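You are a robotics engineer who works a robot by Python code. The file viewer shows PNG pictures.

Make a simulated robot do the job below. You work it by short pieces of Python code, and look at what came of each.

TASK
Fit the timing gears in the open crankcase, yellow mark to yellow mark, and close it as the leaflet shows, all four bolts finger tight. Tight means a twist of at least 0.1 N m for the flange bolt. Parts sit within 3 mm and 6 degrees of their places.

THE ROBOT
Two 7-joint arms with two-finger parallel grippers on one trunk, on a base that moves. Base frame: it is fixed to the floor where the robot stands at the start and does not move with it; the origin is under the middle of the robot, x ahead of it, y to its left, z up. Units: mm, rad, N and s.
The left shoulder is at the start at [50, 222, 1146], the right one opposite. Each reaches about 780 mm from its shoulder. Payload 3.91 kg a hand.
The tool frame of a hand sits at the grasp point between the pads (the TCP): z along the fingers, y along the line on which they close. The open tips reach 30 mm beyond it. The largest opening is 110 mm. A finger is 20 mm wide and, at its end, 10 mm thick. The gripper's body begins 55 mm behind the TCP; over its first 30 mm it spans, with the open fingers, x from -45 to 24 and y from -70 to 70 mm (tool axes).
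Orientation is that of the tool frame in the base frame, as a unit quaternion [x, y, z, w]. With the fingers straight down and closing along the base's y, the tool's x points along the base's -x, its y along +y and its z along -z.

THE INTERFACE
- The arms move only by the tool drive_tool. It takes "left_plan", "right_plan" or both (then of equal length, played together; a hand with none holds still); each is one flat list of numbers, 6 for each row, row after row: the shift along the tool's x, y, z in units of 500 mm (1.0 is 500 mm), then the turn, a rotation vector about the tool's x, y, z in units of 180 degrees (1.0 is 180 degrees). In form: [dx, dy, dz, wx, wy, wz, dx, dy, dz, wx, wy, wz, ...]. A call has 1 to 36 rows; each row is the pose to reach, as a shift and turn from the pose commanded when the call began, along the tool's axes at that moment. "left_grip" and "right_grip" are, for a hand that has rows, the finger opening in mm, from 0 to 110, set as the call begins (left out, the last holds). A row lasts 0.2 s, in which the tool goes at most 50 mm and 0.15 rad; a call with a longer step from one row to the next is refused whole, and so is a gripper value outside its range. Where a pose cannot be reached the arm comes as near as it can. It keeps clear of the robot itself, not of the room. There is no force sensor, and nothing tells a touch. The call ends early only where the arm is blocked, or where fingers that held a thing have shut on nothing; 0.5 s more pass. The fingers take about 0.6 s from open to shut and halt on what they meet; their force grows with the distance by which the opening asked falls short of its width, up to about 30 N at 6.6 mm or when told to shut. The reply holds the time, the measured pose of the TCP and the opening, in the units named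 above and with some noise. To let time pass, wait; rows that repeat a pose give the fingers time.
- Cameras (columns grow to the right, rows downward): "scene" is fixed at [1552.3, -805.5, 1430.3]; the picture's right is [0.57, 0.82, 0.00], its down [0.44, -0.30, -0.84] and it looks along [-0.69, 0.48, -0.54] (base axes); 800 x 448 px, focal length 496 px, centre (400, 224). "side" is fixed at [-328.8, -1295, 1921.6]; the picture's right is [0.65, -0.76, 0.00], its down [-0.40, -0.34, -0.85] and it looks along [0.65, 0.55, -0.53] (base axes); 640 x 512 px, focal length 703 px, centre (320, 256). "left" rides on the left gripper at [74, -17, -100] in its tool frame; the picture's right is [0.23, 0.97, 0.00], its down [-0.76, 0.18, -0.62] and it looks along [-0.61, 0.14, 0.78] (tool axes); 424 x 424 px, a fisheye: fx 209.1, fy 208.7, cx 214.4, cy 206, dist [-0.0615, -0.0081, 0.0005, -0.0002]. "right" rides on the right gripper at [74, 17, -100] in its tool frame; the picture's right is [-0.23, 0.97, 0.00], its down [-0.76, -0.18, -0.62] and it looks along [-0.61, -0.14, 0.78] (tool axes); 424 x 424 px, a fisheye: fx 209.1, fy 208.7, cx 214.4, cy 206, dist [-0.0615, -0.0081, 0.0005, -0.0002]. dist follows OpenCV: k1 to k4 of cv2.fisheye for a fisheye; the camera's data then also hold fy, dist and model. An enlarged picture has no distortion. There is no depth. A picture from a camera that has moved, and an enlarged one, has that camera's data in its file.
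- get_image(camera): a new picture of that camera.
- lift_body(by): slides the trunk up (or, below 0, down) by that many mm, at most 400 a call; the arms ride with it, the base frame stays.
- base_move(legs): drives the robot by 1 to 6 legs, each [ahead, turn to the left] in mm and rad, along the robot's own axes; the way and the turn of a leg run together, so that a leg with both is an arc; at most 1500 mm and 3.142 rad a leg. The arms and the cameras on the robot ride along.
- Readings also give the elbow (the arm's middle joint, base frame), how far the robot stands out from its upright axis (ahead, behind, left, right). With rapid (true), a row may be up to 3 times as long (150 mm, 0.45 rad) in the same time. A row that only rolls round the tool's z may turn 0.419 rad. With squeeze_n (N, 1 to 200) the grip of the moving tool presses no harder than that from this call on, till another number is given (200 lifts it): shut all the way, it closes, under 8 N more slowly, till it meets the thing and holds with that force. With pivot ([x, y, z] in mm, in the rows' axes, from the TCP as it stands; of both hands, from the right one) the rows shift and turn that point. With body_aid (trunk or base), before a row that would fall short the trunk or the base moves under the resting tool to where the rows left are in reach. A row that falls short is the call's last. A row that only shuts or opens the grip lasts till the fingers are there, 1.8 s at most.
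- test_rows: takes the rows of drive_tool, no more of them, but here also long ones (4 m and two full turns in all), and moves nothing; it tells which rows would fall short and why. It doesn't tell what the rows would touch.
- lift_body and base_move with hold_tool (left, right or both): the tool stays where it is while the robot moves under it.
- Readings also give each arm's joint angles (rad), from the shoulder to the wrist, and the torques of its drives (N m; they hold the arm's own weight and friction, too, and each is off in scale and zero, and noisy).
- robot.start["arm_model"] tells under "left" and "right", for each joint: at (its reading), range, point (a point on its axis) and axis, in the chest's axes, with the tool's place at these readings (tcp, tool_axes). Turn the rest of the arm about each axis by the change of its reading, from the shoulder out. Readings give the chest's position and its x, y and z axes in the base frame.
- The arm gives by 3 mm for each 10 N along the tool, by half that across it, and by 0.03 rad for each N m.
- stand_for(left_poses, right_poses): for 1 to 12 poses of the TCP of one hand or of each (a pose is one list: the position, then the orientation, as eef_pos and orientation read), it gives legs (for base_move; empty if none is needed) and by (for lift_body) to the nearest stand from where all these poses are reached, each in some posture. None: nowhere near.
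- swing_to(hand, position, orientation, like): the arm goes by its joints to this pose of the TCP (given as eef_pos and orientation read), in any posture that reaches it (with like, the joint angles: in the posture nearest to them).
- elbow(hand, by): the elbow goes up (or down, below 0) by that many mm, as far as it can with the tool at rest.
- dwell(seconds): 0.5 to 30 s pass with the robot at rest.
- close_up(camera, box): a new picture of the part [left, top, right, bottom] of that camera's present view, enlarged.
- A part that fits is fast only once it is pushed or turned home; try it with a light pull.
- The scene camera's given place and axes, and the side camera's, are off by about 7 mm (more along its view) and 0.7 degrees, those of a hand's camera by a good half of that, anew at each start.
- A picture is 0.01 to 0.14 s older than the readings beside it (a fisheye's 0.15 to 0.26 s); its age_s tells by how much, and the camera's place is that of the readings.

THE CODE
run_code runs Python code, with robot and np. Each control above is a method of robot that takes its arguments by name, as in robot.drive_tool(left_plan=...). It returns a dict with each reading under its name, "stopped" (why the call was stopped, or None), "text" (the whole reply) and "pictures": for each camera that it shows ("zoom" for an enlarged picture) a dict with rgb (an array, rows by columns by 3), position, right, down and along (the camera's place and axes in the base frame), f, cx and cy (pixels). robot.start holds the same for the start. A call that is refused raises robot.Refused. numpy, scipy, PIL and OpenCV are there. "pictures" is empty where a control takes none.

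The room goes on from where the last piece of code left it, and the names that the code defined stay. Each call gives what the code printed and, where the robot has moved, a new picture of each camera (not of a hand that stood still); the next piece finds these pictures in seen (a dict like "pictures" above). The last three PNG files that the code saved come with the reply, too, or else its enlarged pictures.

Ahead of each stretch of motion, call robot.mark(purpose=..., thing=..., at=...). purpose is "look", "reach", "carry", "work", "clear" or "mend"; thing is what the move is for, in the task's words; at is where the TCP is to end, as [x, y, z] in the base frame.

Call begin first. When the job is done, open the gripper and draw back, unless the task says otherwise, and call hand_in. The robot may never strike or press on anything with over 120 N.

Request:
begin()

```text
The code runs in /workdir/runs/start0.
t: 0.0
left_eef_pos: [506.2, 63.6, 1087.3]
left_orientation: [0.0, 1.0, 0.0, 0.0]
left_gripper_width: 110.3
left_joint angles: [1.881, 0.283, -1.618, 1.236, -1.302, 1.705, -2.178]
left_joint torques: [12.77, -0.14, 4.17, 0.22, -0.21, 0.0, -0.25]
left_elbow: [327.1, 286.7, 1231.4]
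right_eef_pos: [311.6, -344.2, 1032.1]
right_orientation: [0.0, 1.0, 0.0, 0.001]
right_gripper_width: 110.0
right_joint angles: [-0.154, 1.761, 0.349, 2.208, -1.306, 1.611, -2.452]
right_joint torques: [5.28, 8.8, 4.13, -2.3, -0.02, 0.1, -0.04]
right_elbow: [75.1, -512.8, 1206.0]
trunk travel left (down, up): [-388.0, 95.0]
robot x, y, heading: [0.7, 2.5, -0.0]
stands out: [553.0, 293.0, 350.0, 582.0]
chest position: [0.3, 0.2, 1146.5]
chest axes: [[1.0, 0.0, 0.0], [0.0, 1.0, 0.0], [0.0, 0.0, 1.0]]
at 0 s; pictures: scene, right, left, side
```

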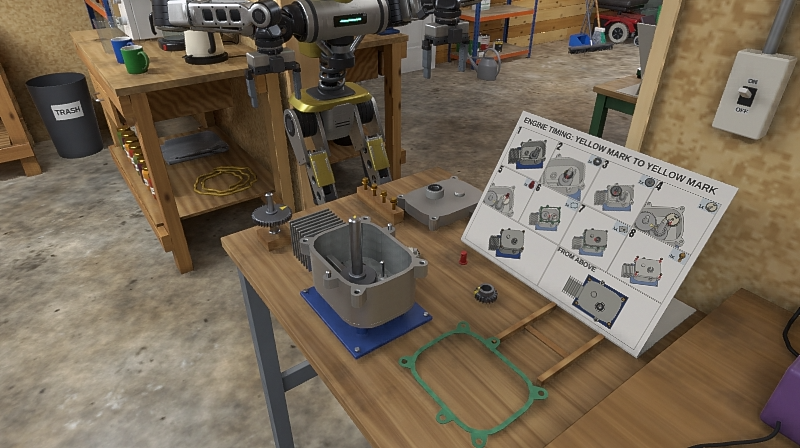

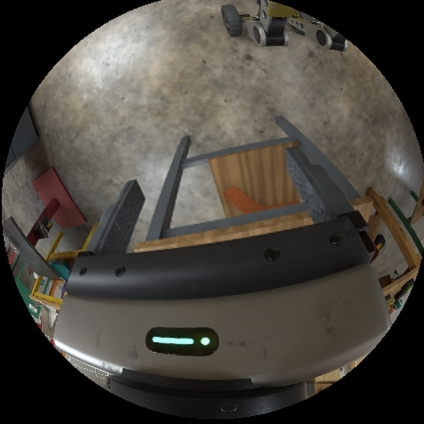

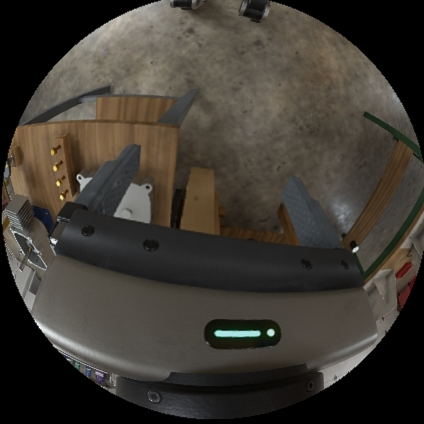

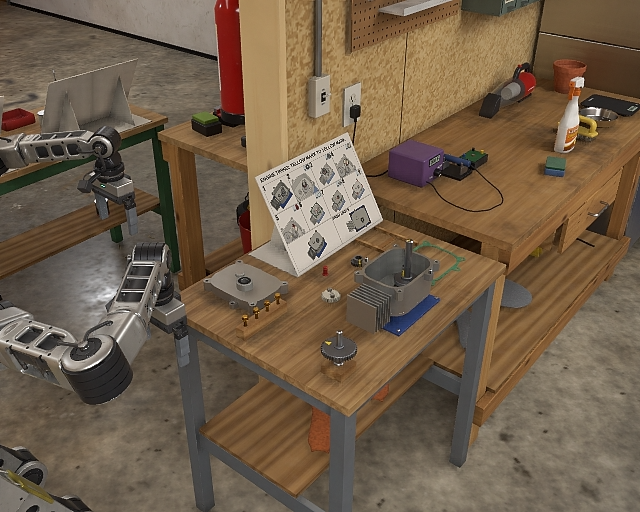

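```python
from PIL import Image
def save(p,name):
    Image.fromarray(np.asarray(p['rgb']).astype(np.uint8)).save(name)
r=robot.close_up(camera='scene',box=[455,105,745,365]); print(r['text']); 
p=r['pictures']['zoom']; print({k:(v if k!='rgb' else v.shape) for k,v in p.items()})
save(p,'a.png')
r=robot.close_up(camera='scene',box=[490,120,620,220]); save(r['pictures']['zoom'],'b.png')
r=robot.close_up(camera='scene',box=[590,150,730,260]); save(r['pictures']['zoom'],'c.png')
print(robot.start.keys())
```

```text
1.72 times; it has an f, cx and cy of its own
{'position': array([1552.3, -805.5, 1430.3]), 'right': array([0.5666, 0.824 , 0.    ]), 'down': array([ 0.4434, -0.3049, -0.8429]), 'along': array([-0.6946,  0.4776, -0.5381]), 'f': 855.0, 'cx': 110.8, 'cy': 205.0, 'age_s': 0.076, 'rgb': (448, 800, 3)}
dict_keys(['stopped', 'text', 't', 'left_eef_pos', 'left_orientation', 'left_gripper_width', 'left_joint angles', 'left_joint torques', 'left_elbow', 'right_eef_pos', 'right_orientation', 'right_gripper_width', 'right_joint angles', 'right_joint torques', 'right_elbow', 'trunk travel left (down, up)', 'robot x, y, heading', 'stands out', 'chest position', 'chest axes', 'pictures', 'arm_model'])
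at 0 s; pictures: a.png, b.png, c.png
```

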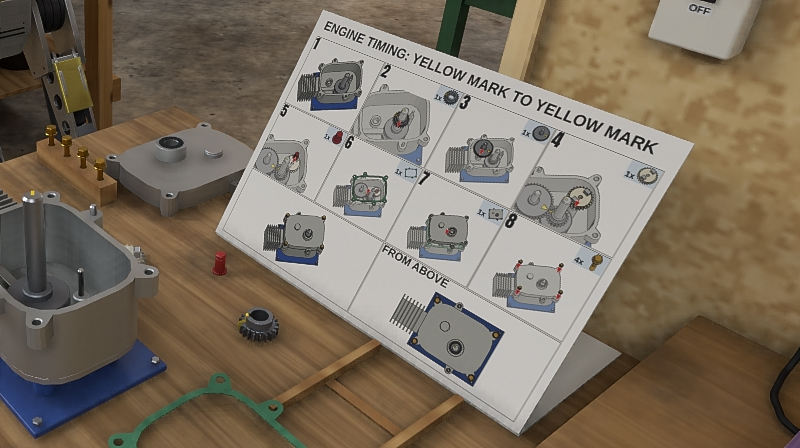

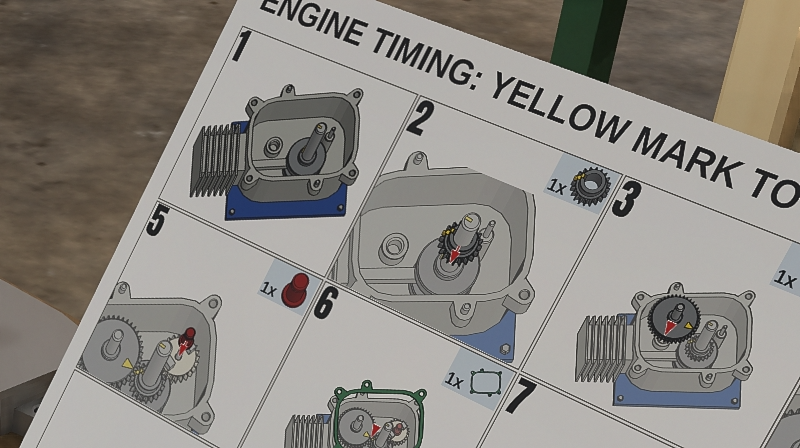

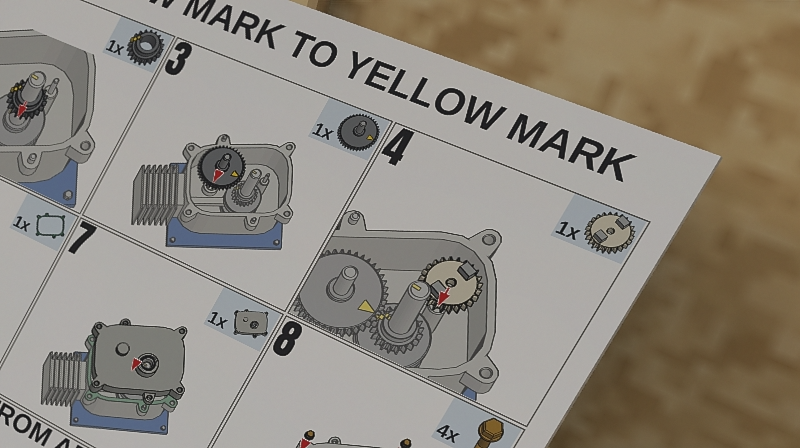

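```python
def zoom(cam,box,name=None):
    r=robot.close_up(camera=cam,box=[float(b) for b in box]); p=r['pictures']['zoom']
    if name: save(p,name)
    return p
zoom('scene',[535,140,615,200],'a.png')
zoom('scene',[630,180,720,250],'b.png')
zoom('scene',[475,165,575,235],'c.png')
```

```text
at 0 s; pictures: a.png, b.png, c.png
```

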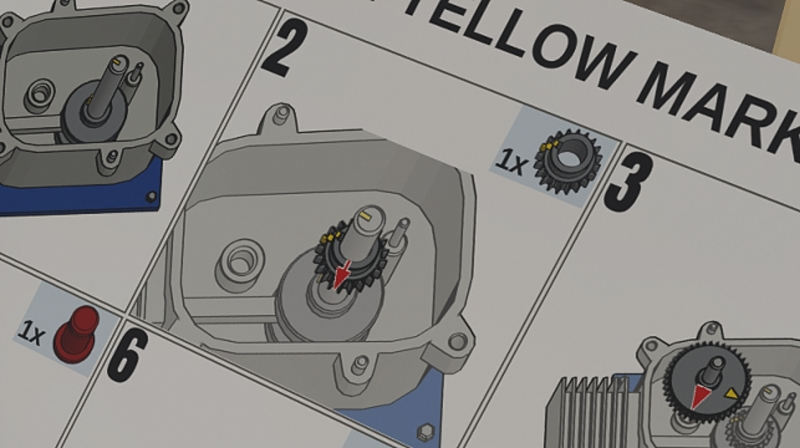

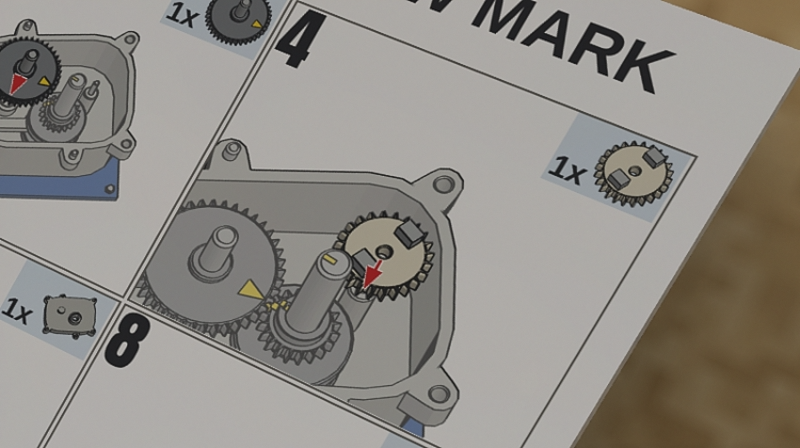

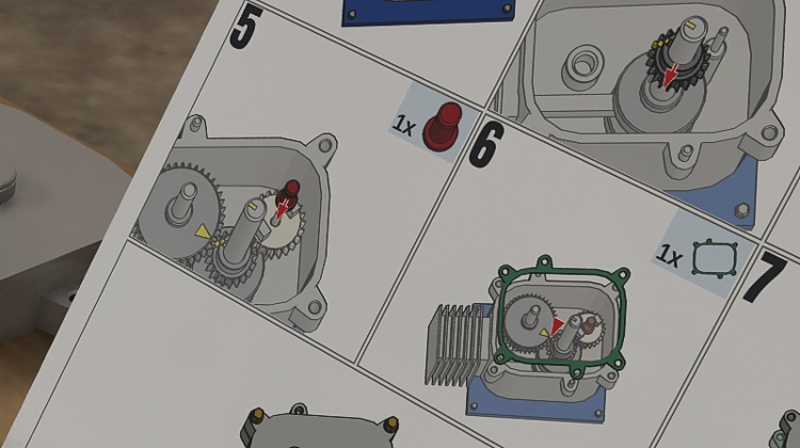

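```python
zoom('scene',[560,205,690,295],'a.png')
zoom('scene',[545,255,650,335],'b.png')
zoom('scene',[470,205,570,275],'c.png')
```

```text
at 0 s; pictures: a.png, b.png, c.png
```

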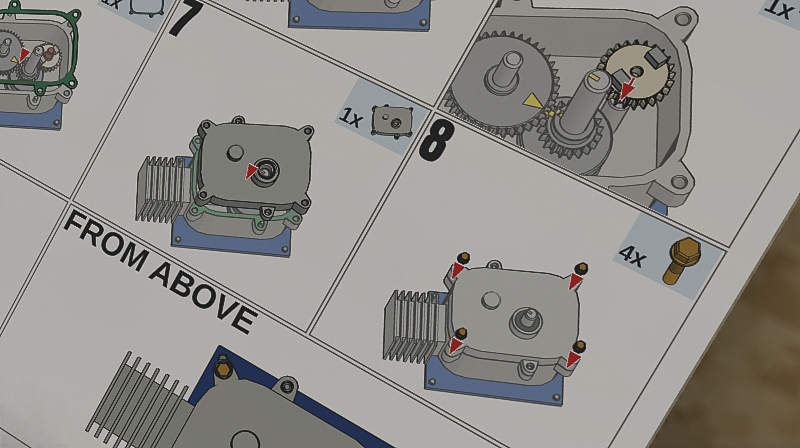

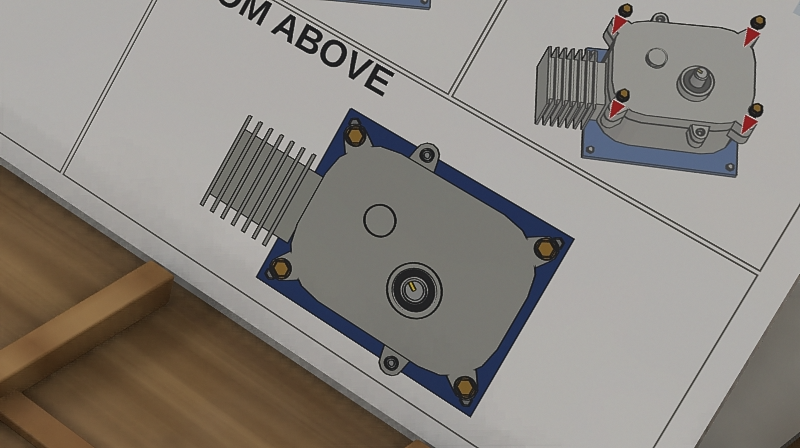

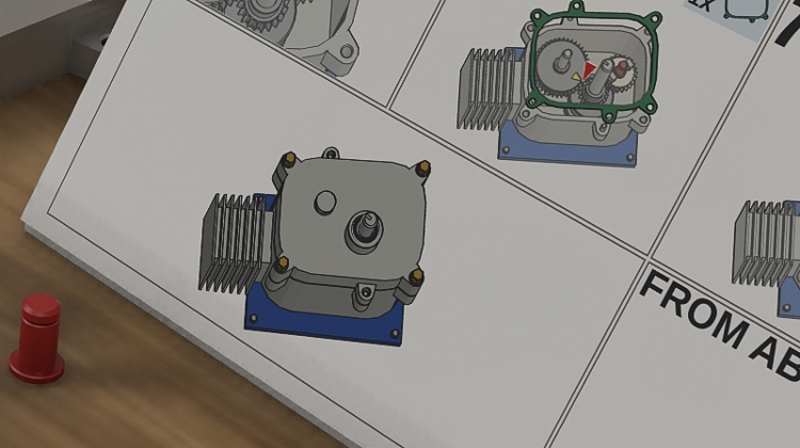

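```python
zoom('scene',[280,195,440,325],'a.png')
zoom('scene',[235,185,315,255],'b.png')
zoom('scene',[440,240,520,310],'c.png')
```

```text
at 0 s; pictures: a.png, b.png, c.png
```

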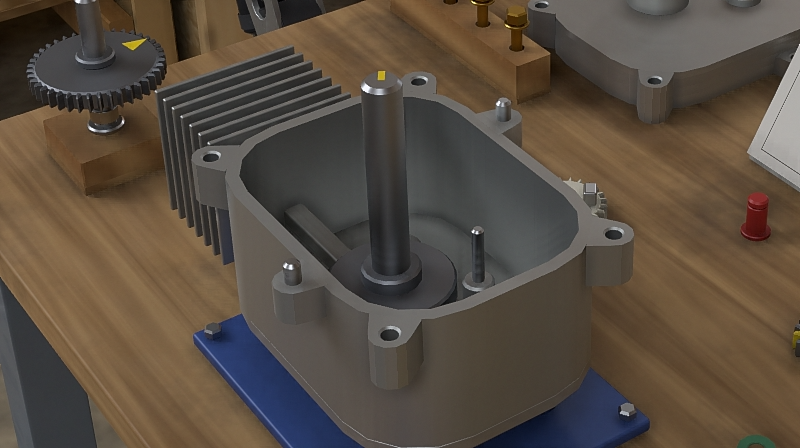

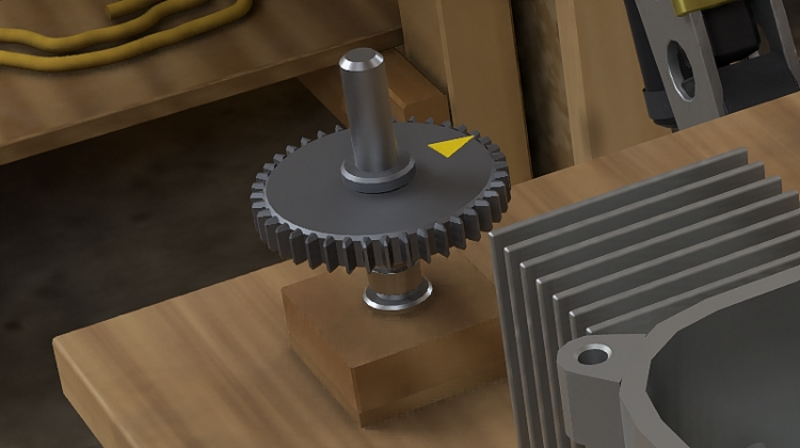

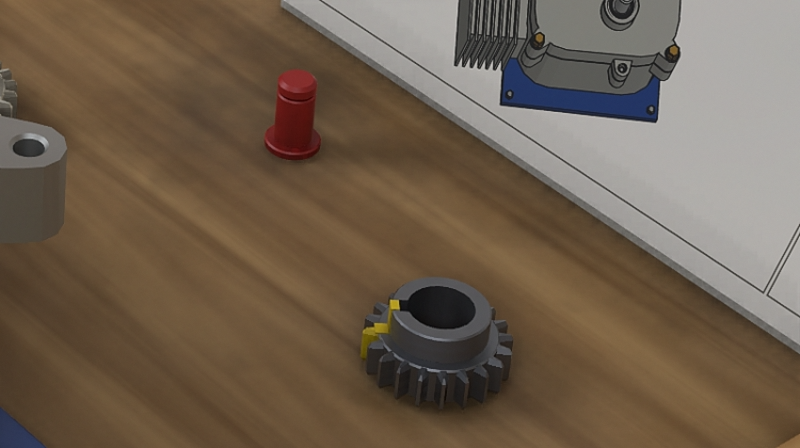

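```python
zoom('side',[340,230,470,340],'a.png')
zoom('side',[300,250,380,385],'b.png')
zoom('side',[195,255,305,340],'c.png')
```

```text
at 0 s; pictures: a.png, b.png, c.png
```

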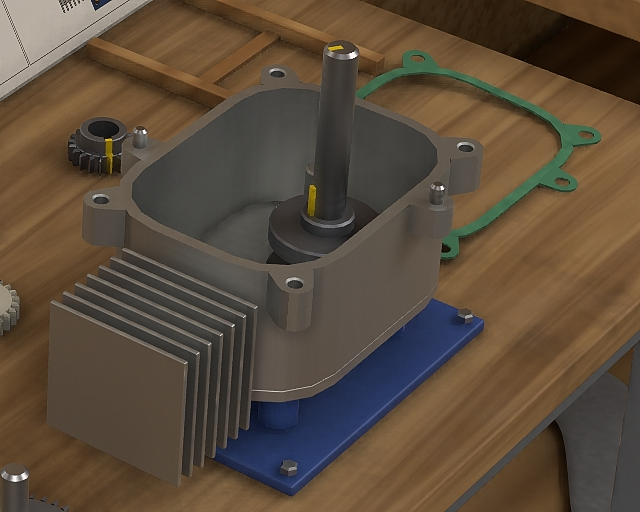

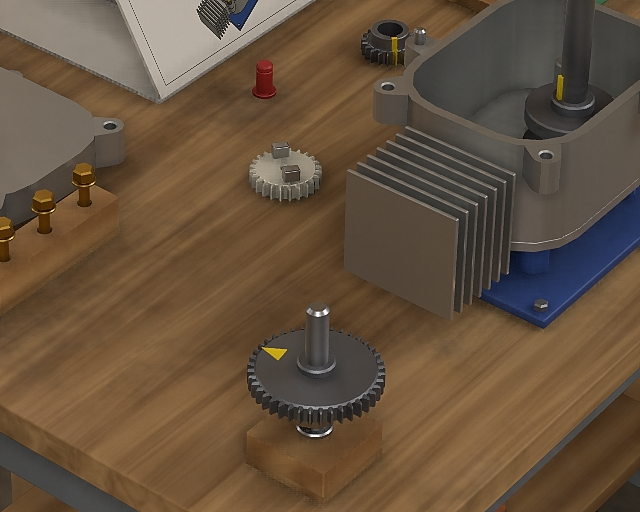

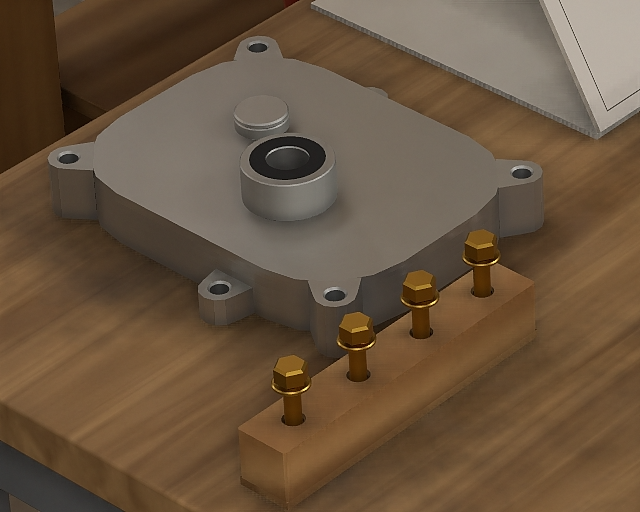

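```python
zoom('scene',[390,290,610,448],'a.png')
zoom('scene',[350,165,490,245],'b.png')
zoom('side',[345,220,475,300],'c.png')
import json
print(json.dumps(robot.start['arm_model'],default=lambda o:np.asarray(o).tolist()))
```

```text
{"left": {"at": [1.88094, 0.28344, -1.61775, 1.23517, -1.30202, 1.70588, -2.17835], "range": [[-1.15192, 2.96706], [-0.40143, 2.56563], [-2.56563, 2.56563], [0.03491, 2.51327], [-2.86234, 2.86234], [-2.00713, 2.00713], [-3.00197, 3.00197]], "point": [[50.0, 157.8, 0.0], [50.0, 222.2, 0.0], [131.6, 247.2, 26.2], [327.7, 286.3, 88.0], [395.3, 222.9, 105.7], [506.1, 63.6, 132.1], [506.1, 63.6, 77.1]], "axis": [[0.0, -1.0, 0.0], [-0.3052, 0.0, 0.9523], [-0.9143, -0.2796, -0.293], [0.2923, 0.045, -0.9553], [-0.5658, 0.8134, -0.1348], [0.8209, 0.571, 0.0002], [-0.0003, 0.0001, 1.0]], "slides": [false, false, false, false, false, false, false], "tcp": [506.1, 63.6, -57.9], "tool_axes": [[-1.0, -0.0002, -0.0003], [-0.0002, 1.0, -0.0001], [0.0003, -0.0001, -1.0]]}, "right": {"at": [-0.15376, 1.76104, 0.34889, 2.20714, -1.30586, 1.61094, -2.45166], "range": [[-1.15192, 2.96706], [-0.40143, 2.56563], [-2.56563, 2.56563], [0.03491, 2.51327], [-2.86234, 2.86234], [-2.00713, 2.00713], [-3.00197, 3.00197]], "point": [[50.0, -157.8, 0.0], [50.0, -222.2, 0.0], [52.6, -309.9, 16.7], [78.2, -513.2, 59.4], [161.4, -469.6, 68.3], [312.4, -345.2, 76.1], [312.4, -345.2, 21.1]], "axis": [[0.0, -1.0, 0.0], [-0.9882, 0.0, 0.1532], [0.029, -0.982, 0.1868], [-0.1964, 0.1777, 0.9643], [0.7711, 0.6355, 0.04], [-0.636, 0.7717, -0.0002], [0.0, -0.0003, -1.0]], "slides": [false, false, false, false, false, false, false], "tcp": [312.4, -345.2, -113.9], "tool_axes": [[-1.0, 0.0007, 0.0], [0.0007, 1.0, -0.0003], [0.0, -0.0003, -1.0]]}}
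at 0 s; pictures: a.png, b.png, c.png
```

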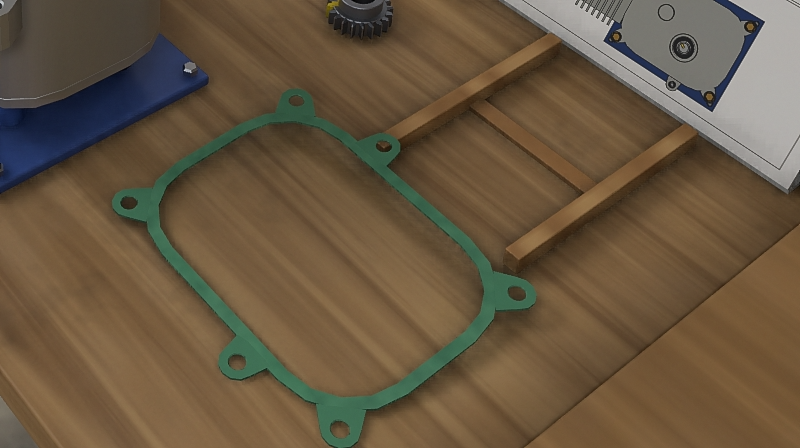

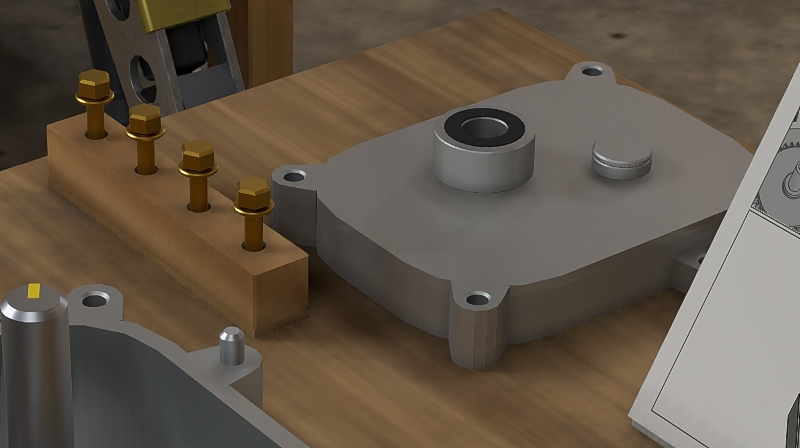

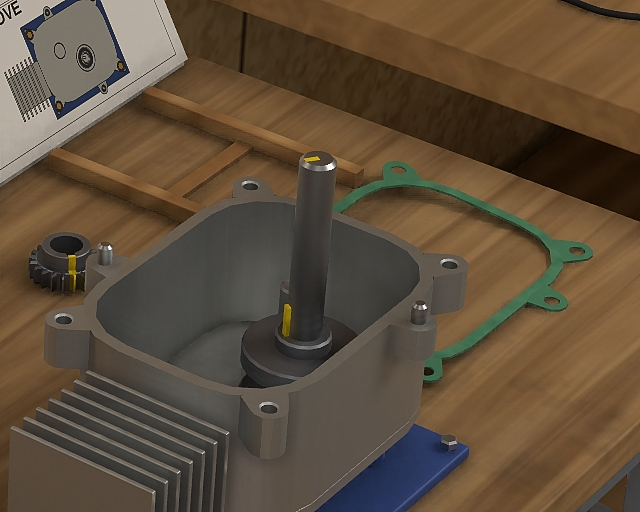

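```python
Z={}
Z['g1']=zoom('scene',[440,305,530,365],'a.png')
Z['g2']=zoom('scene',[490,355,580,415],'b.png')
Z['g3']=zoom('side',[400,225,475,285],'c.png')
for k in Z: print(k,{a:Z[k][a] for a in ('f','cx','cy')})
```

```text
g1 {'f': 3705.0, 'cx': -234.7, 'cy': -604.8}
g2 {'f': 3705.0, 'cx': -608.0, 'cy': -978.1}
g3 {'f': 6002.0, 'cx': -682.7, 'cy': 264.5}
at 0 s; pictures: a.png, b.png, c.png
```

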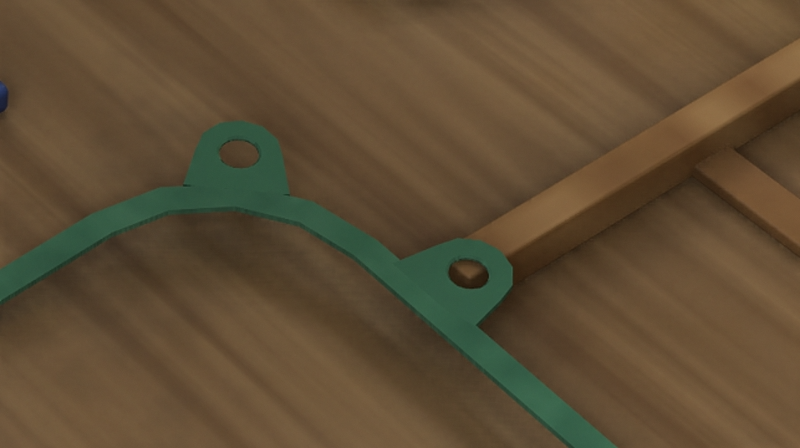

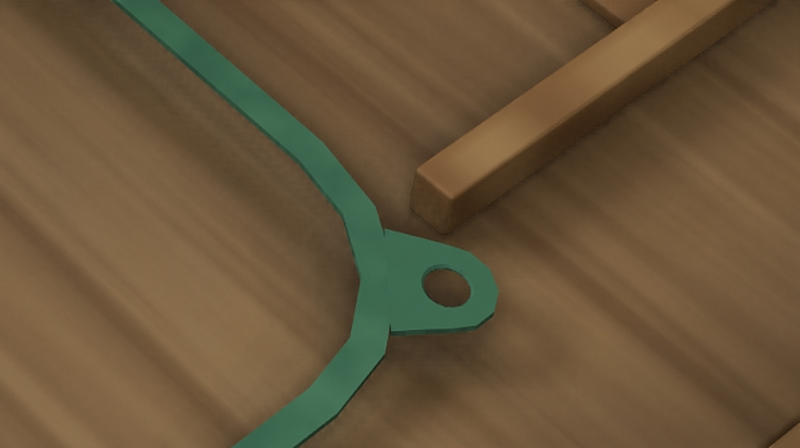

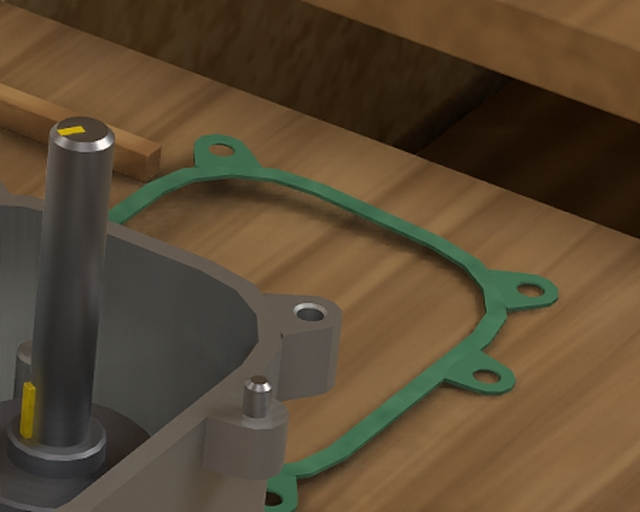

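```python
import cv2
from scipy.spatial.transform import Rotation as Rot
from scipy.optimize import least_squares
np.set_printoptions(precision=2,suppress=True,linewidth=160)
def camR(p): return np.array([p['right'],p['down'],p['along']],float).T
def ray(p,u,v):
    if p.get('model') and p.get('dist') is not None:
        K=np.array([[p['f'],0,p['cx']],[0,p.get('fy',p['f']),p['cy']],[0,0,1.]])
        xy=cv2.fisheye.undistortPoints(np.array([[[u,v]]],float),K,np.array(p['dist'],float))[0,0]
    else: xy=[(u-p['cx'])/p['f'],(v-p['cy'])/p['f']]
    d=camR(p)@np.array([xy[0],xy[1],1.]); return np.array(p['position'],float),d/np.linalg.norm(d)
def proj(p,X):
    X=np.atleast_2d(np.array(X,float)); c=(X-p['position'])@camR(p)
    if p.get('model') and p.get('dist') is not None:
        r=np.hypot(c[:,0],c[:,1]); th=np.arctan2(r,c[:,2]); k=p['dist']
        td=th*(1+k[0]*th**2+k[1]*th**4+k[2]*th**6+k[3]*th**8); s=td/np.maximum(r,1e-9)
        o=np.c_[p['cx']+p['f']*c[:,0]*s,p['cy']+p.get('fy',p['f'])*c[:,1]*s]
    else: o=np.c_[p['cx']+p['f']*c[:,0]/c[:,2],p['cy']+p['f']*c[:,1]/c[:,2]]
    return o if len(o)>1 else o[0]
def tri(obs):
    A=np.zeros((3,3));b=np.zeros(3);rs=[ray(*o) for o in obs]
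    for o,d in rs:
        M=np.eye(3)-np.outer(d,d);A+=M;b+=M@o
    X=np.linalg.solve(A,b)
    return X,[round(float(np.linalg.norm(np.cross(X-o,d))),2) for o,d in rs]
def onz(p,u,v,z):
    o,d=ray(p,u,v); return o+d*(z-o[2])/d[2]
Z['sc_case']=zoom('scene',[300,205,440,305],'a.png')
Z['si_case']=zoom('side',[345,232,445,312],'b.png')
```

```text
at 0 s; pictures: a.png, b.png
```

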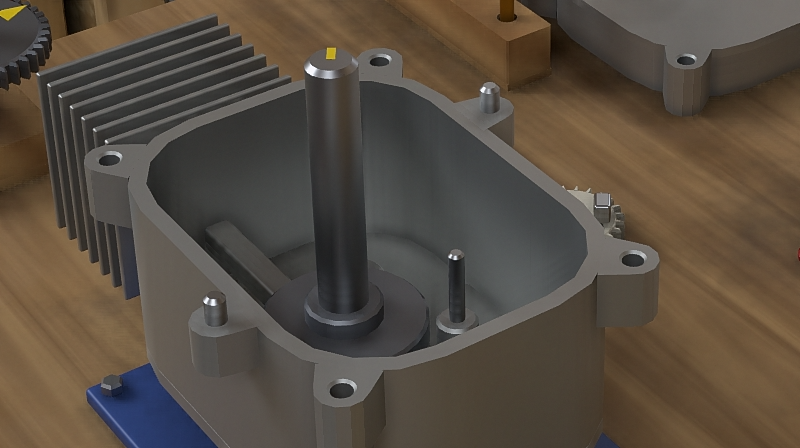

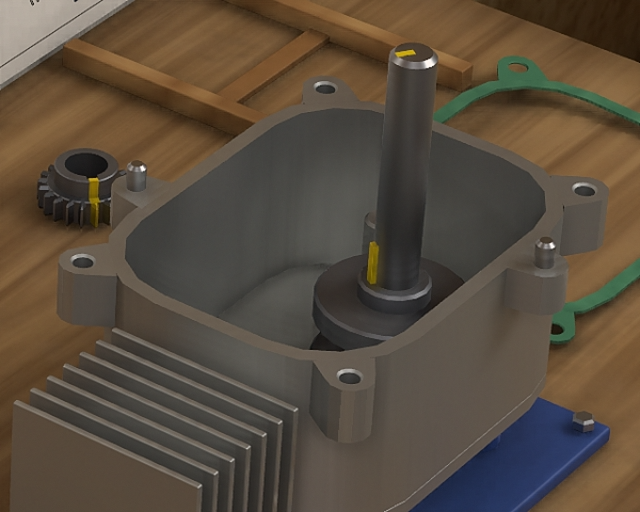

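```python
a,b=Z['sc_case'],Z['si_case']
C0={'A':((109,159),(349,376)),'B':((379,60),(82,261)),'C':((632,259),(324,87)),'D':((342,388),(585,189)),'d1':((489,86),(136,163)),'d2':((214,296),(546,240)),'crank':((331,60),(413,52))}
for k,(u,v) in C0.items(): print(k,*tri([(a,*u),(b,*v)]))
Z['sc_sm']=zoom('scene',[440,245,520,310],'a.png')
Z['si_sm']=zoom('side',[310,250,380,310],'b.png')
Z['si_cam']=zoom('side',[305,322,375,385],'c.png')
```

```text
A [ 869.67 -534.79  941.92] [3.07, 3.07]
B [ 865.95 -409.63  941.99] [3.67, 3.67]
C [1036.92 -405.49  942.3 ] [3.27, 3.27]
D [1040.71 -530.81  942.61] [2.0, 2.0]
d1 [ 923.32 -392.39  953.14] [3.72, 3.72]
d2 [ 983.78 -548.1   953.17] [2.41, 2.41]
crank [ 969.81 -489.04 1022.36] [2.7, 2.7]
at 0 s; pictures: a.png, b.png, c.png
```

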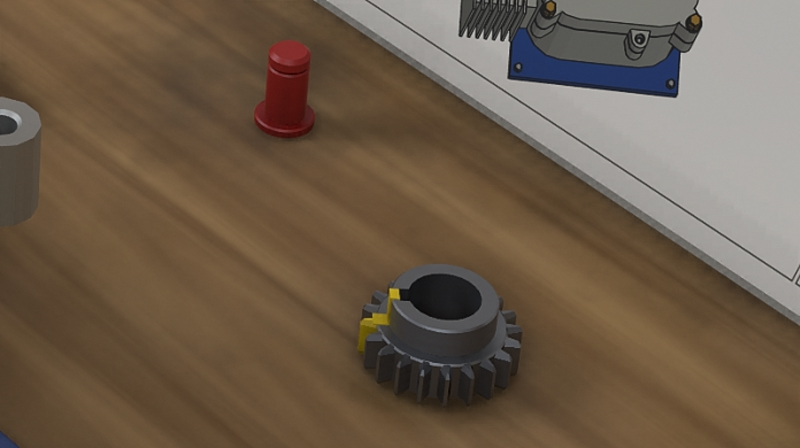

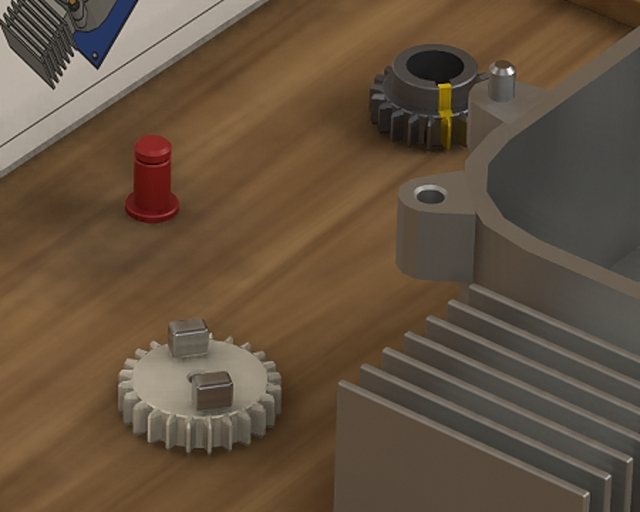

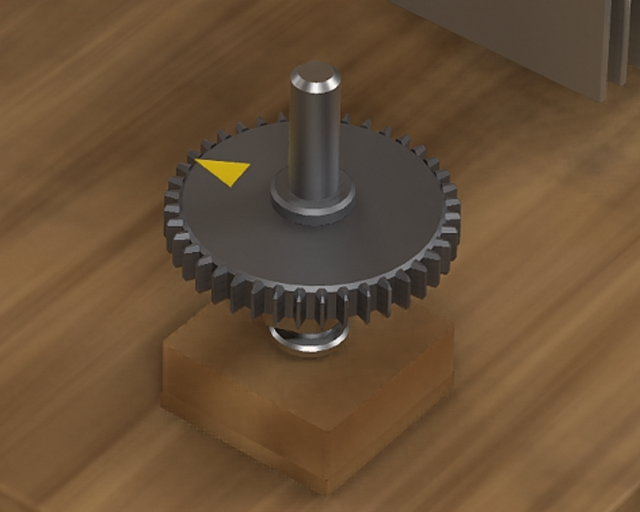

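```python
Z['sc_cam']=zoom('scene',[235,187,315,255],'a.png')
Z['sc_cov']=zoom('scene',[352,165,486,240],'b.png')
Z['si_cov']=zoom('side',[197,256,302,340],'c.png')
```

```text
at 0 s; pictures: a.png, b.png, c.png
```

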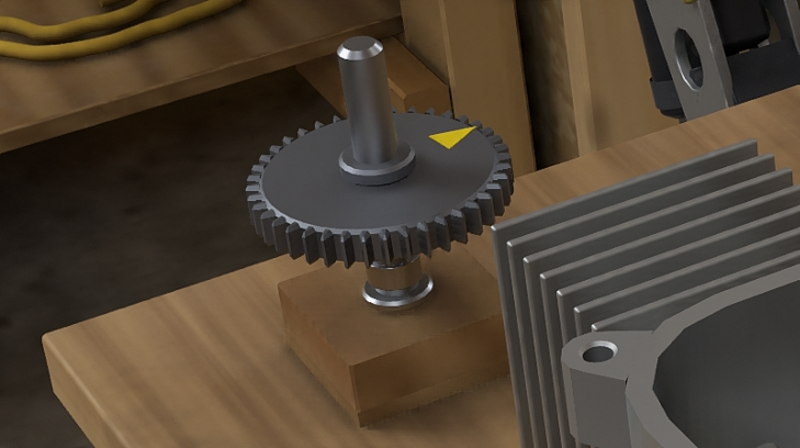

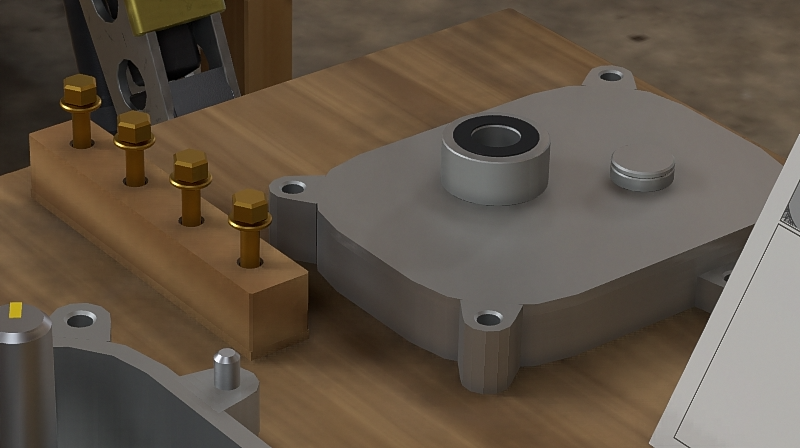

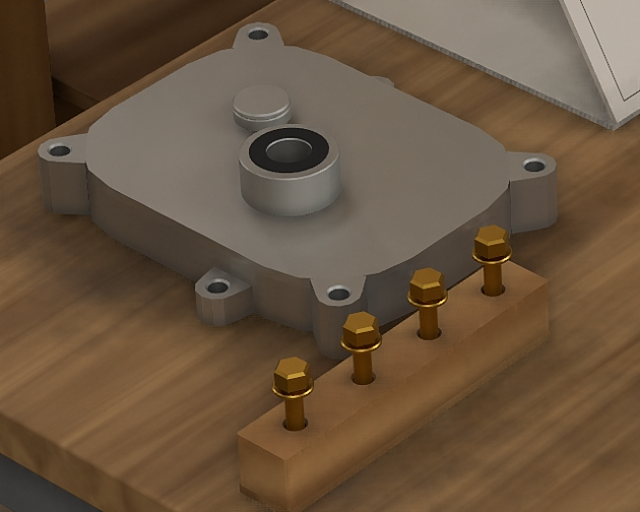

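```python
Z['sc_gas']=zoom('scene',[390,315,560,448],'a.png')
Z['si_gas']=zoom('side',[395,225,475,295],'b.png')
Z['si_tab']=zoom('side',[150,190,520,430],'c.png')
```

```text
at 0 s; pictures: a.png, b.png, c.png
```

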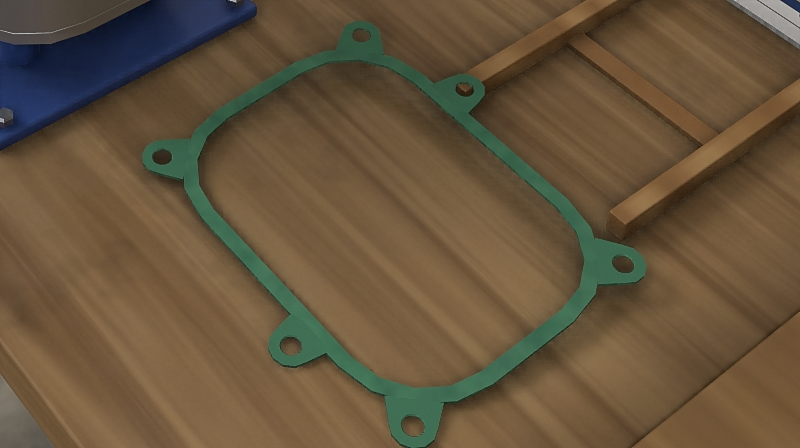

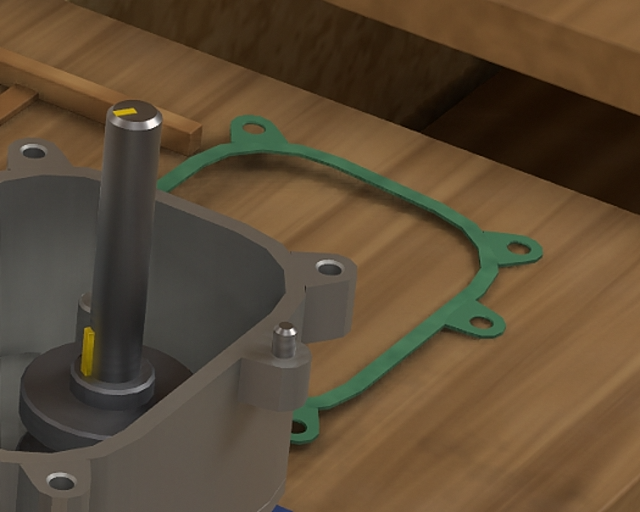

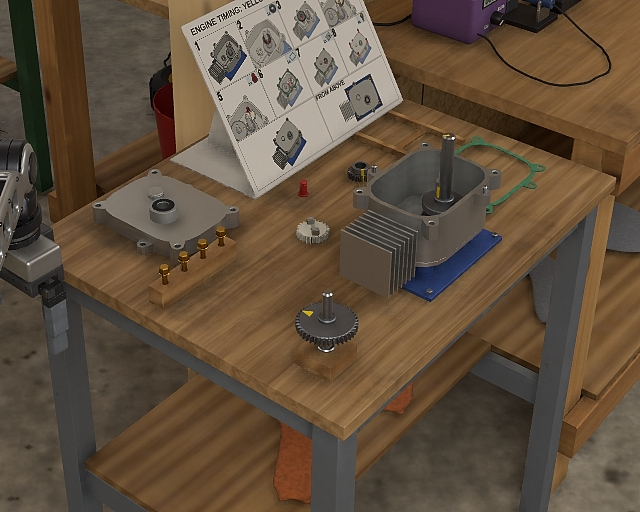

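```python
Z['sc_hands']=zoom('scene',[225,10,490,125],'a.png')
Z['si_L']=zoom('side',[75,160,165,245],'b.png')
Z['si_R']=zoom('side',[125,280,225,380],'c.png')
```

```text
at 0 s; pictures: a.png, b.png, c.png
```

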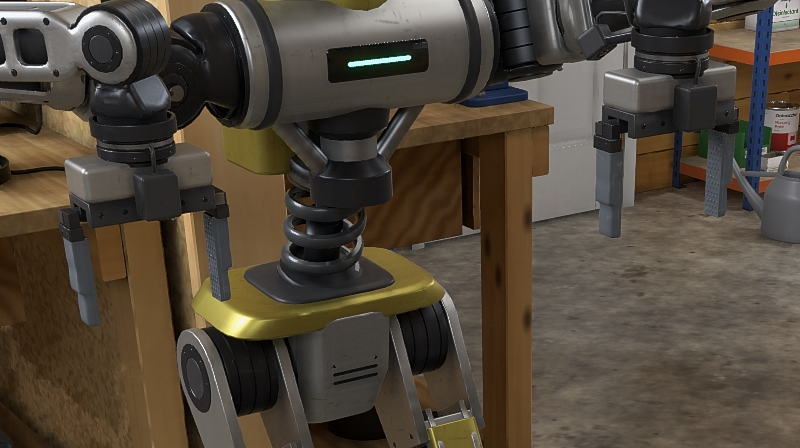

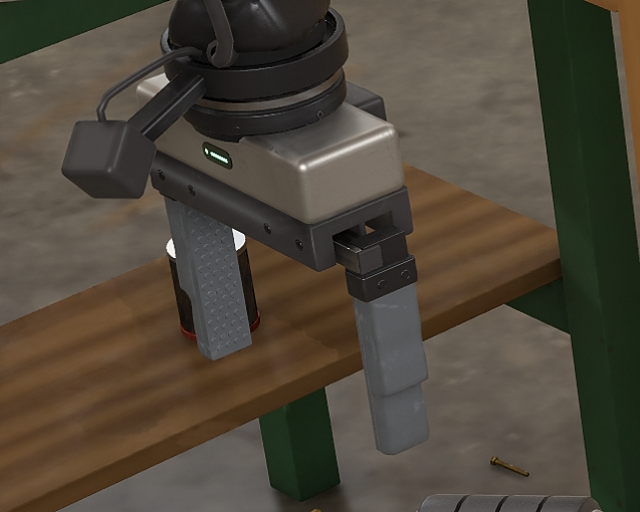

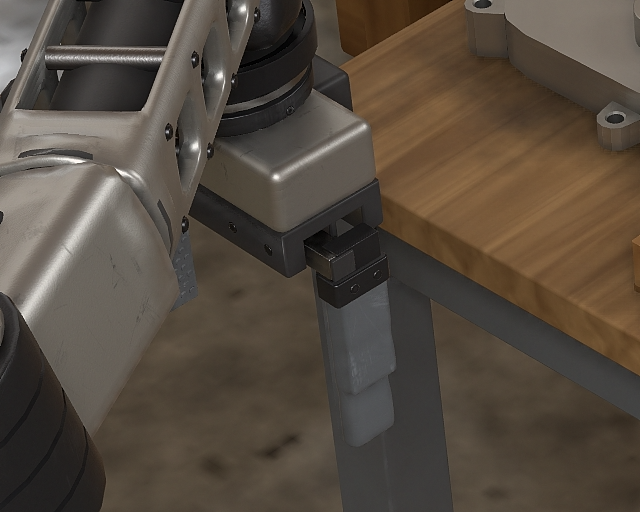

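```python
OB={}
for k,(u,v) in C0.items(): OB[k]=[(Z['sc_case'],*u),(Z['si_case'],*v)]
OB['cg_top']=[(Z['sc_sm'],444,296),(Z['si_sm'],435,65)]
OB['red_top']=[(Z['sc_sm'],289,51),(Z['si_sm'],153,144)]
OB['cam_top']=[(Z['sc_cam'],360,44),(Z['si_cam'],315,73)]
OB['cam_mark']=[(Z['sc_cam'],477,127),(Z['si_cam'],194,159)]
OB['cov_boss']=[(Z['sc_cov'],496,135),(Z['si_cov'],289,150)]
OB['cov_cap']=[(Z['sc_cov'],643,158),(Z['si_cov'],262,101)]
OB['cov_h1']=[(Z['sc_cov'],293,187),(Z['si_cov'],338,292)]
OB['cov_h2']=[(Z['sc_cov'],489,318),(Z['si_cov'],534,165)]
OB['cov_h3']=[(Z['sc_cov'],610,75),(Z['si_cov'],59,149)]
OB['b1']=[(Z['sc_cov'],79,82),(Z['si_cov'],292,368)]
OB['b2']=[(Z['sc_cov'],133,119),(Z['si_cov'],360,322)]
OB['b3']=[(Z['sc_cov'],190,158),(Z['si_cov'],427,278)]
OB['b4']=[(Z['sc_cov'],250,198),(Z['si_cov'],491,235)]
OB['g_C']=[(Z['sc_gas'],623,263),(Z['si_gas'],254,128)]
OB['g_D']=[(Z['sc_gas'],412,425),(Z['si_gas'],518,247)]
OB['g_d2']=[(Z['sc_gas'],290,345),(Z['si_gas'],481,321)]
OB['g_A']=[(Z['sc_gas'],162,157),(Z['si_gas'],296,427)]
OB['tab1']=[(Z['sc_cam'],42,336),(Z['si_tab'],343,429)]
OB['rack_end']=[(Z['sc_gas'],625,223),(Z['si_gas'],202,125)]
OB['blk_bot']=[(Z['sc_cov'],308,272),(Z['si_cov'],509,260)]
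for k,o in OB.items(): print(k,*tri(o))
for uv in [(343,429),(615,178),(48,233),(62,267)]:
    print(onz(Z['si_tab'],*uv,815))
```

```text
A [ 869.67 -534.79  941.92] [3.07, 3.07]
B [ 865.95 -409.63  941.99] [3.67, 3.67]
C [1036.92 -405.49  942.3 ] [3.27, 3.27]
D [1040.71 -530.81  942.61] [2.0, 2.0]
d1 [ 923.32 -392.39  953.14] [3.72, 3.72]
d2 [ 983.78 -548.1   953.17] [2.41, 2.41]
crank [ 969.81 -489.04 1022.36] [2.7, 2.7]
cg_top [1056.94 -268.04  838.32] [3.67, 3.67]
red_top [ 951.56 -231.96  842.6 ] [4.29, 4.29]
cam_top [ 659.59 -517.15  934.08] [3.71, 3.71]
cam_mark [ 652.04 -480.21  888.4 ] [4.25, 4.25]
cov_boss [ 730.97 -134.41  865.16] [5.63, 5.63]
cov_cap [763.   -83.28 853.12] [5.54, 5.54]
cov_h1 [ 689.47 -205.07  844.42] [5.73, 5.73]
cov_h2 [ 814.78 -202.36  844.45] [5.03, 5.03]
cov_h3 [684.71 -34.08 844.51] [6.68, 6.68]
b1 [ 612.02 -258.3   874.52] [5.49, 5.49]
b2 [ 652.02 -257.24  874.63] [5.49, 5.49]
b3 [ 692.29 -256.32  874.57] [5.24, 5.24]
b4 [ 732.26 -255.08  874.67] [5.0, 5.0]
g_C [1272.5  -358.89  827.74] [2.07, 2.07]
g_D [1274.98 -483.66  819.49] [1.97, 1.97]
g_d2 [1217.9  -500.85  819.52] [2.05, 2.05]
g_A [1104.67 -487.66  821.98] [2.14, 2.14]
tab1 [ 575.55 -613.38  813.67] [4.15, 4.15]
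rack_end [1258.63 -342.38  829.01] [2.17, 2.17]
blk_bot [ 753.22 -243.64  846.7 ] [3.45, 3.45]
[ 575.52 -609.38  815.  ]
[1335.38 -591.71  815.  ]
[613.46  11.72 815.  ]
[569.32 -73.42 815.  ]
at 0 s; pictures: none, as the robot has not moved
```

```python
zoom('right',[190,0,380,90],'a.png')
zoom('side',[0,380,200,512],'b.png')
zoom('scene',[0,100,420,448],'c.png')
dn=[0,1,0,0]
def yawq(deg): return (Rot.from_euler('z',deg,degrees=True)*Rot.from_quat(dn)).as_quat().tolist()
for nm,ps in {'case':[[970,-489,1060]+dn,[970,-489,930]+dn],'cg':[[1057,-268,850]+dn,[970,-489,1060]+dn,[970,-489,930]+dn],
  'cov':[[731,-134,880]+dn,[970,-489,1100]+dn,[970,-489,980]+dn],'gas':[[1190,-370,850]+dn,[970,-420,1060]+dn]}.items():
    for h in ('left','right'):
        r=robot.stand_for(**{h+'_poses':ps}); print(nm,h,r['text'])
```

```text
case left legs: [[0.0, -1.019], [1144.8, 0.0], [0.0, 1.019]]
by: 0.0
case right legs: [[0.0, -1.145], [906.2, 0.0], [0.0, 2.716]]
by: 0.0
cg left legs: [[0.0, -0.829], [1220.9, 0.0], [0.0, 0.829]]
by: -100.0
cg right legs: [[0.0, -0.656], [1230.1, 0.0], [0.0, 2.227]]
by: 0.0
cov left legs: [[0.0, -0.742], [1220.9, 0.0], [0.0, 1.265]]
by: -100.0
cov right legs: [[0.0, -1.03], [437.3, 0.0], [0.0, 2.077]]
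by: 0.0
gas left legs: [[0.0, -0.829], [1220.9, 0.0], [0.0, 0.829]]
by: 0.0
gas right legs: [[0.0, -0.742], [1220.9, 0.0], [0.0, 2.313]]
by: 0.0
at 0 s; pictures: scene, side, a.png, b.png, c.png
```

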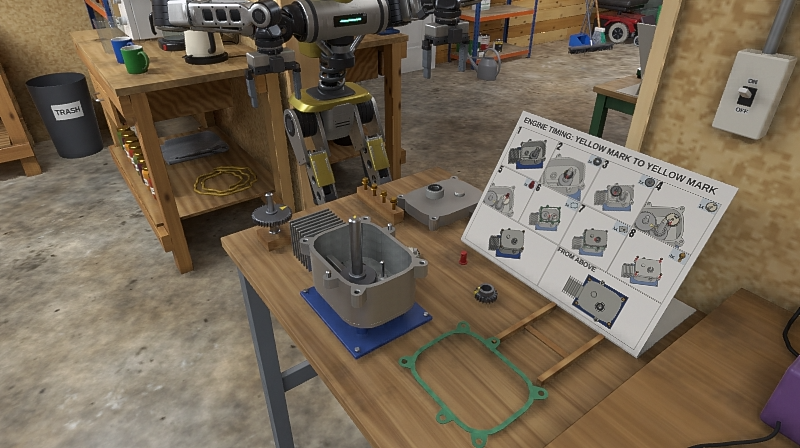

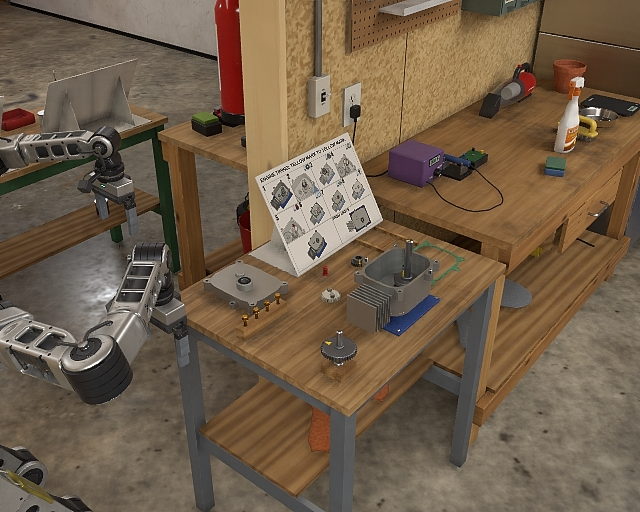

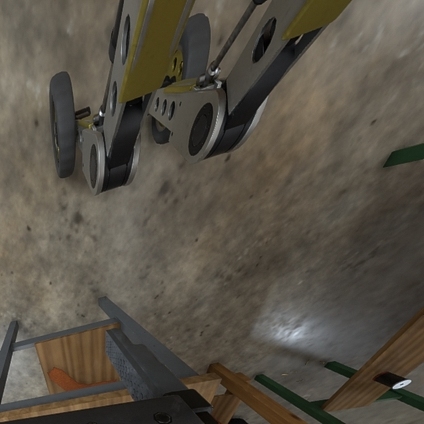

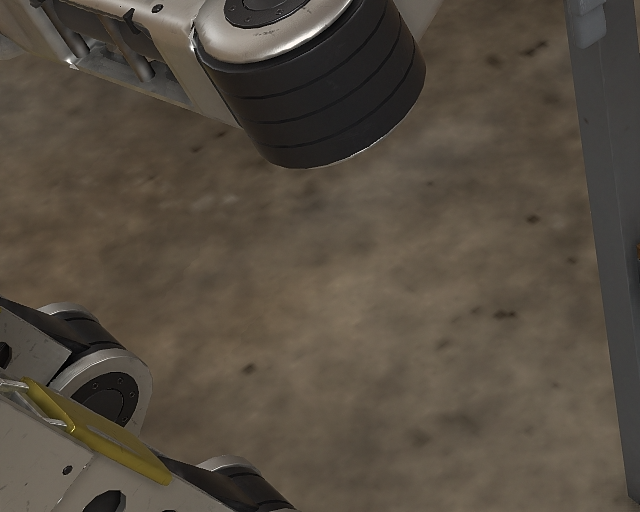

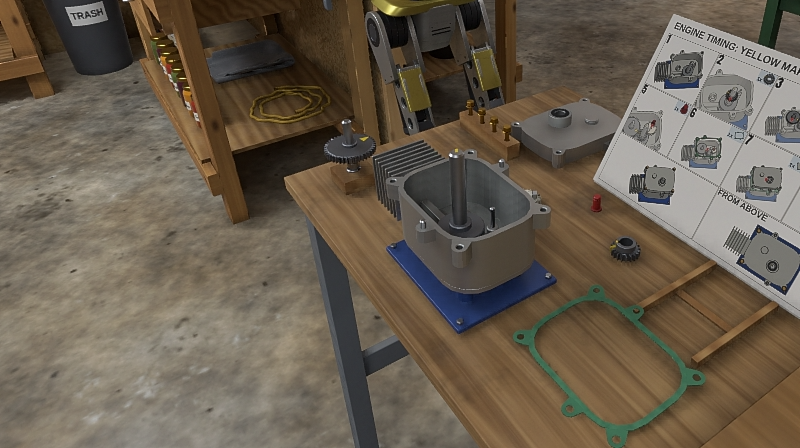

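```python
S0=robot.start['pictures']
for k,p in S0.items(): print(k,{a:b for a,b in p.items() if a!='rgb'})
sc,si=S0['scene'],S0['side']
print('bench leg',onz(sc,185,272,0),onz(sc,300,215,0),'bench top',onz(sc,118,92,900),onz(sc,245,62,900),onz(sc,72,33,900))
print('trash',onz(sc,85,155,0))
print('table legs',onz(si,459,464,0),onz(si,205,508,0),'other bench',onz(si,478,436,0))
print('shelf',[onz(si,297,490,z) for z in (200,300,350)],[onz(si,202,430,z) for z in (200,300,350)])
print('leaflet top',tri([(sc,523,111),(si,253,172)]),tri([(sc,737,188),(si,348,133)]),'bottom',tri([(sc,461,238),(si,298,276)]),tri([(sc,638,355),(si,384,222)]))
print('knee',tri([(S0['right'],272,45),(si,82,508)]),tri([(S0['right'],335,50),(si,45,474)]))
print('wheel',onz(S0['right'],238,36,90))
print('gov',onz(Z['si_sm'],200,379,827))
```

```text
scene {'position': array([1552.3, -805.5, 1430.3]), 'right': array([0.57, 0.82, 0.  ]), 'down': array([ 0.44, -0.3 , -0.84]), 'along': array([-0.69,  0.48, -0.54]), 'f': 496.2, 'cx': 400.0, 'cy': 224.0, 'age_s': 0.076}
right {'position': array([ 238.7, -326.1, 1131.6]), 'right': array([ 0.23,  0.97, -0.  ]), 'down': array([ 0.76, -0.18,  0.62]), 'along': array([ 0.61, -0.14, -0.78]), 'f': 209.1, 'cx': 214.4, 'cy': 206.0, 'fy': 208.7, 'dist': array([-0.06, -0.01,  0.  , -0.  ]), 'model': 'fisheye', 'age_s': 0.223}
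left {'position': array([ 433.1,   45.2, 1189.6]), 'right': array([-0.23,  0.97,  0.  ]), 'down': array([0.76, 0.18, 0.62]), 'along': array([ 0.61,  0.14, -0.78]), 'f': 209.1, 'cx': 214.4, 'cy': 206.0, 'fy': 208.7, 'dist': array([-0.06, -0.01,  0.  , -0.  ]), 'model': 'fisheye', 'age_s': 0.212}
side {'position': array([ -328.8, -1295. ,  1921.6]), 'right': array([ 0.65, -0.76,  0.  ]), 'down': array([-0.4 , -0.34, -0.85]), 'along': array([ 0.65,  0.55, -0.53]), 'f': 703.4, 'cx': 320.0, 'cy': 256.0, 'age_s': 0.059}
bench leg [-518.72 -595.28    0.  ] [-682.37   61.93    0.  ] bench top [-364.6  -652.74  900.  ] [-497.73 -160.55  900.  ] [-1525.09  -680.7    900.  ]
trash [-2240.01  -816.02     0.  ]
table legs [1285.06 -564.03    0.  ] [585.39 -25.11   0.  ] other bench [1444.4  -548.89   -0.  ]
shelf [array([ 713.54, -319.79,  200.  ]), array([ 653.  , -376.44,  300.  ]), array([ 622.72, -404.76,  350.  ])] [array([692.27,  83.48, 200.  ]), array([632.96,   3.41, 300.  ]), array([603.3 , -36.63, 350.  ])]
leaflet top (array([ 884.5 ,  -31.73, 1088.74]), [13.66, 13.66]) (array([1301.75,  -27.17, 1082.82]), [2.71, 2.71]) bottom (array([ 888.09, -184.26,  823.71]), [3.91, 3.91]) (array([1307.98, -174.09,  820.89]), [2.35, 2.35])
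knee (array([ 167.11, -126.17,  485.74]), [11.78, 11.78]) (array([180.2 , 137.21, 408.95]), [15.02, 15.02])
wheel [  69.31 -172.45   90.  ]
gov [ 878.1  -309.87  827.  ]
at 0 s; pictures: none, as the robot has not moved
```

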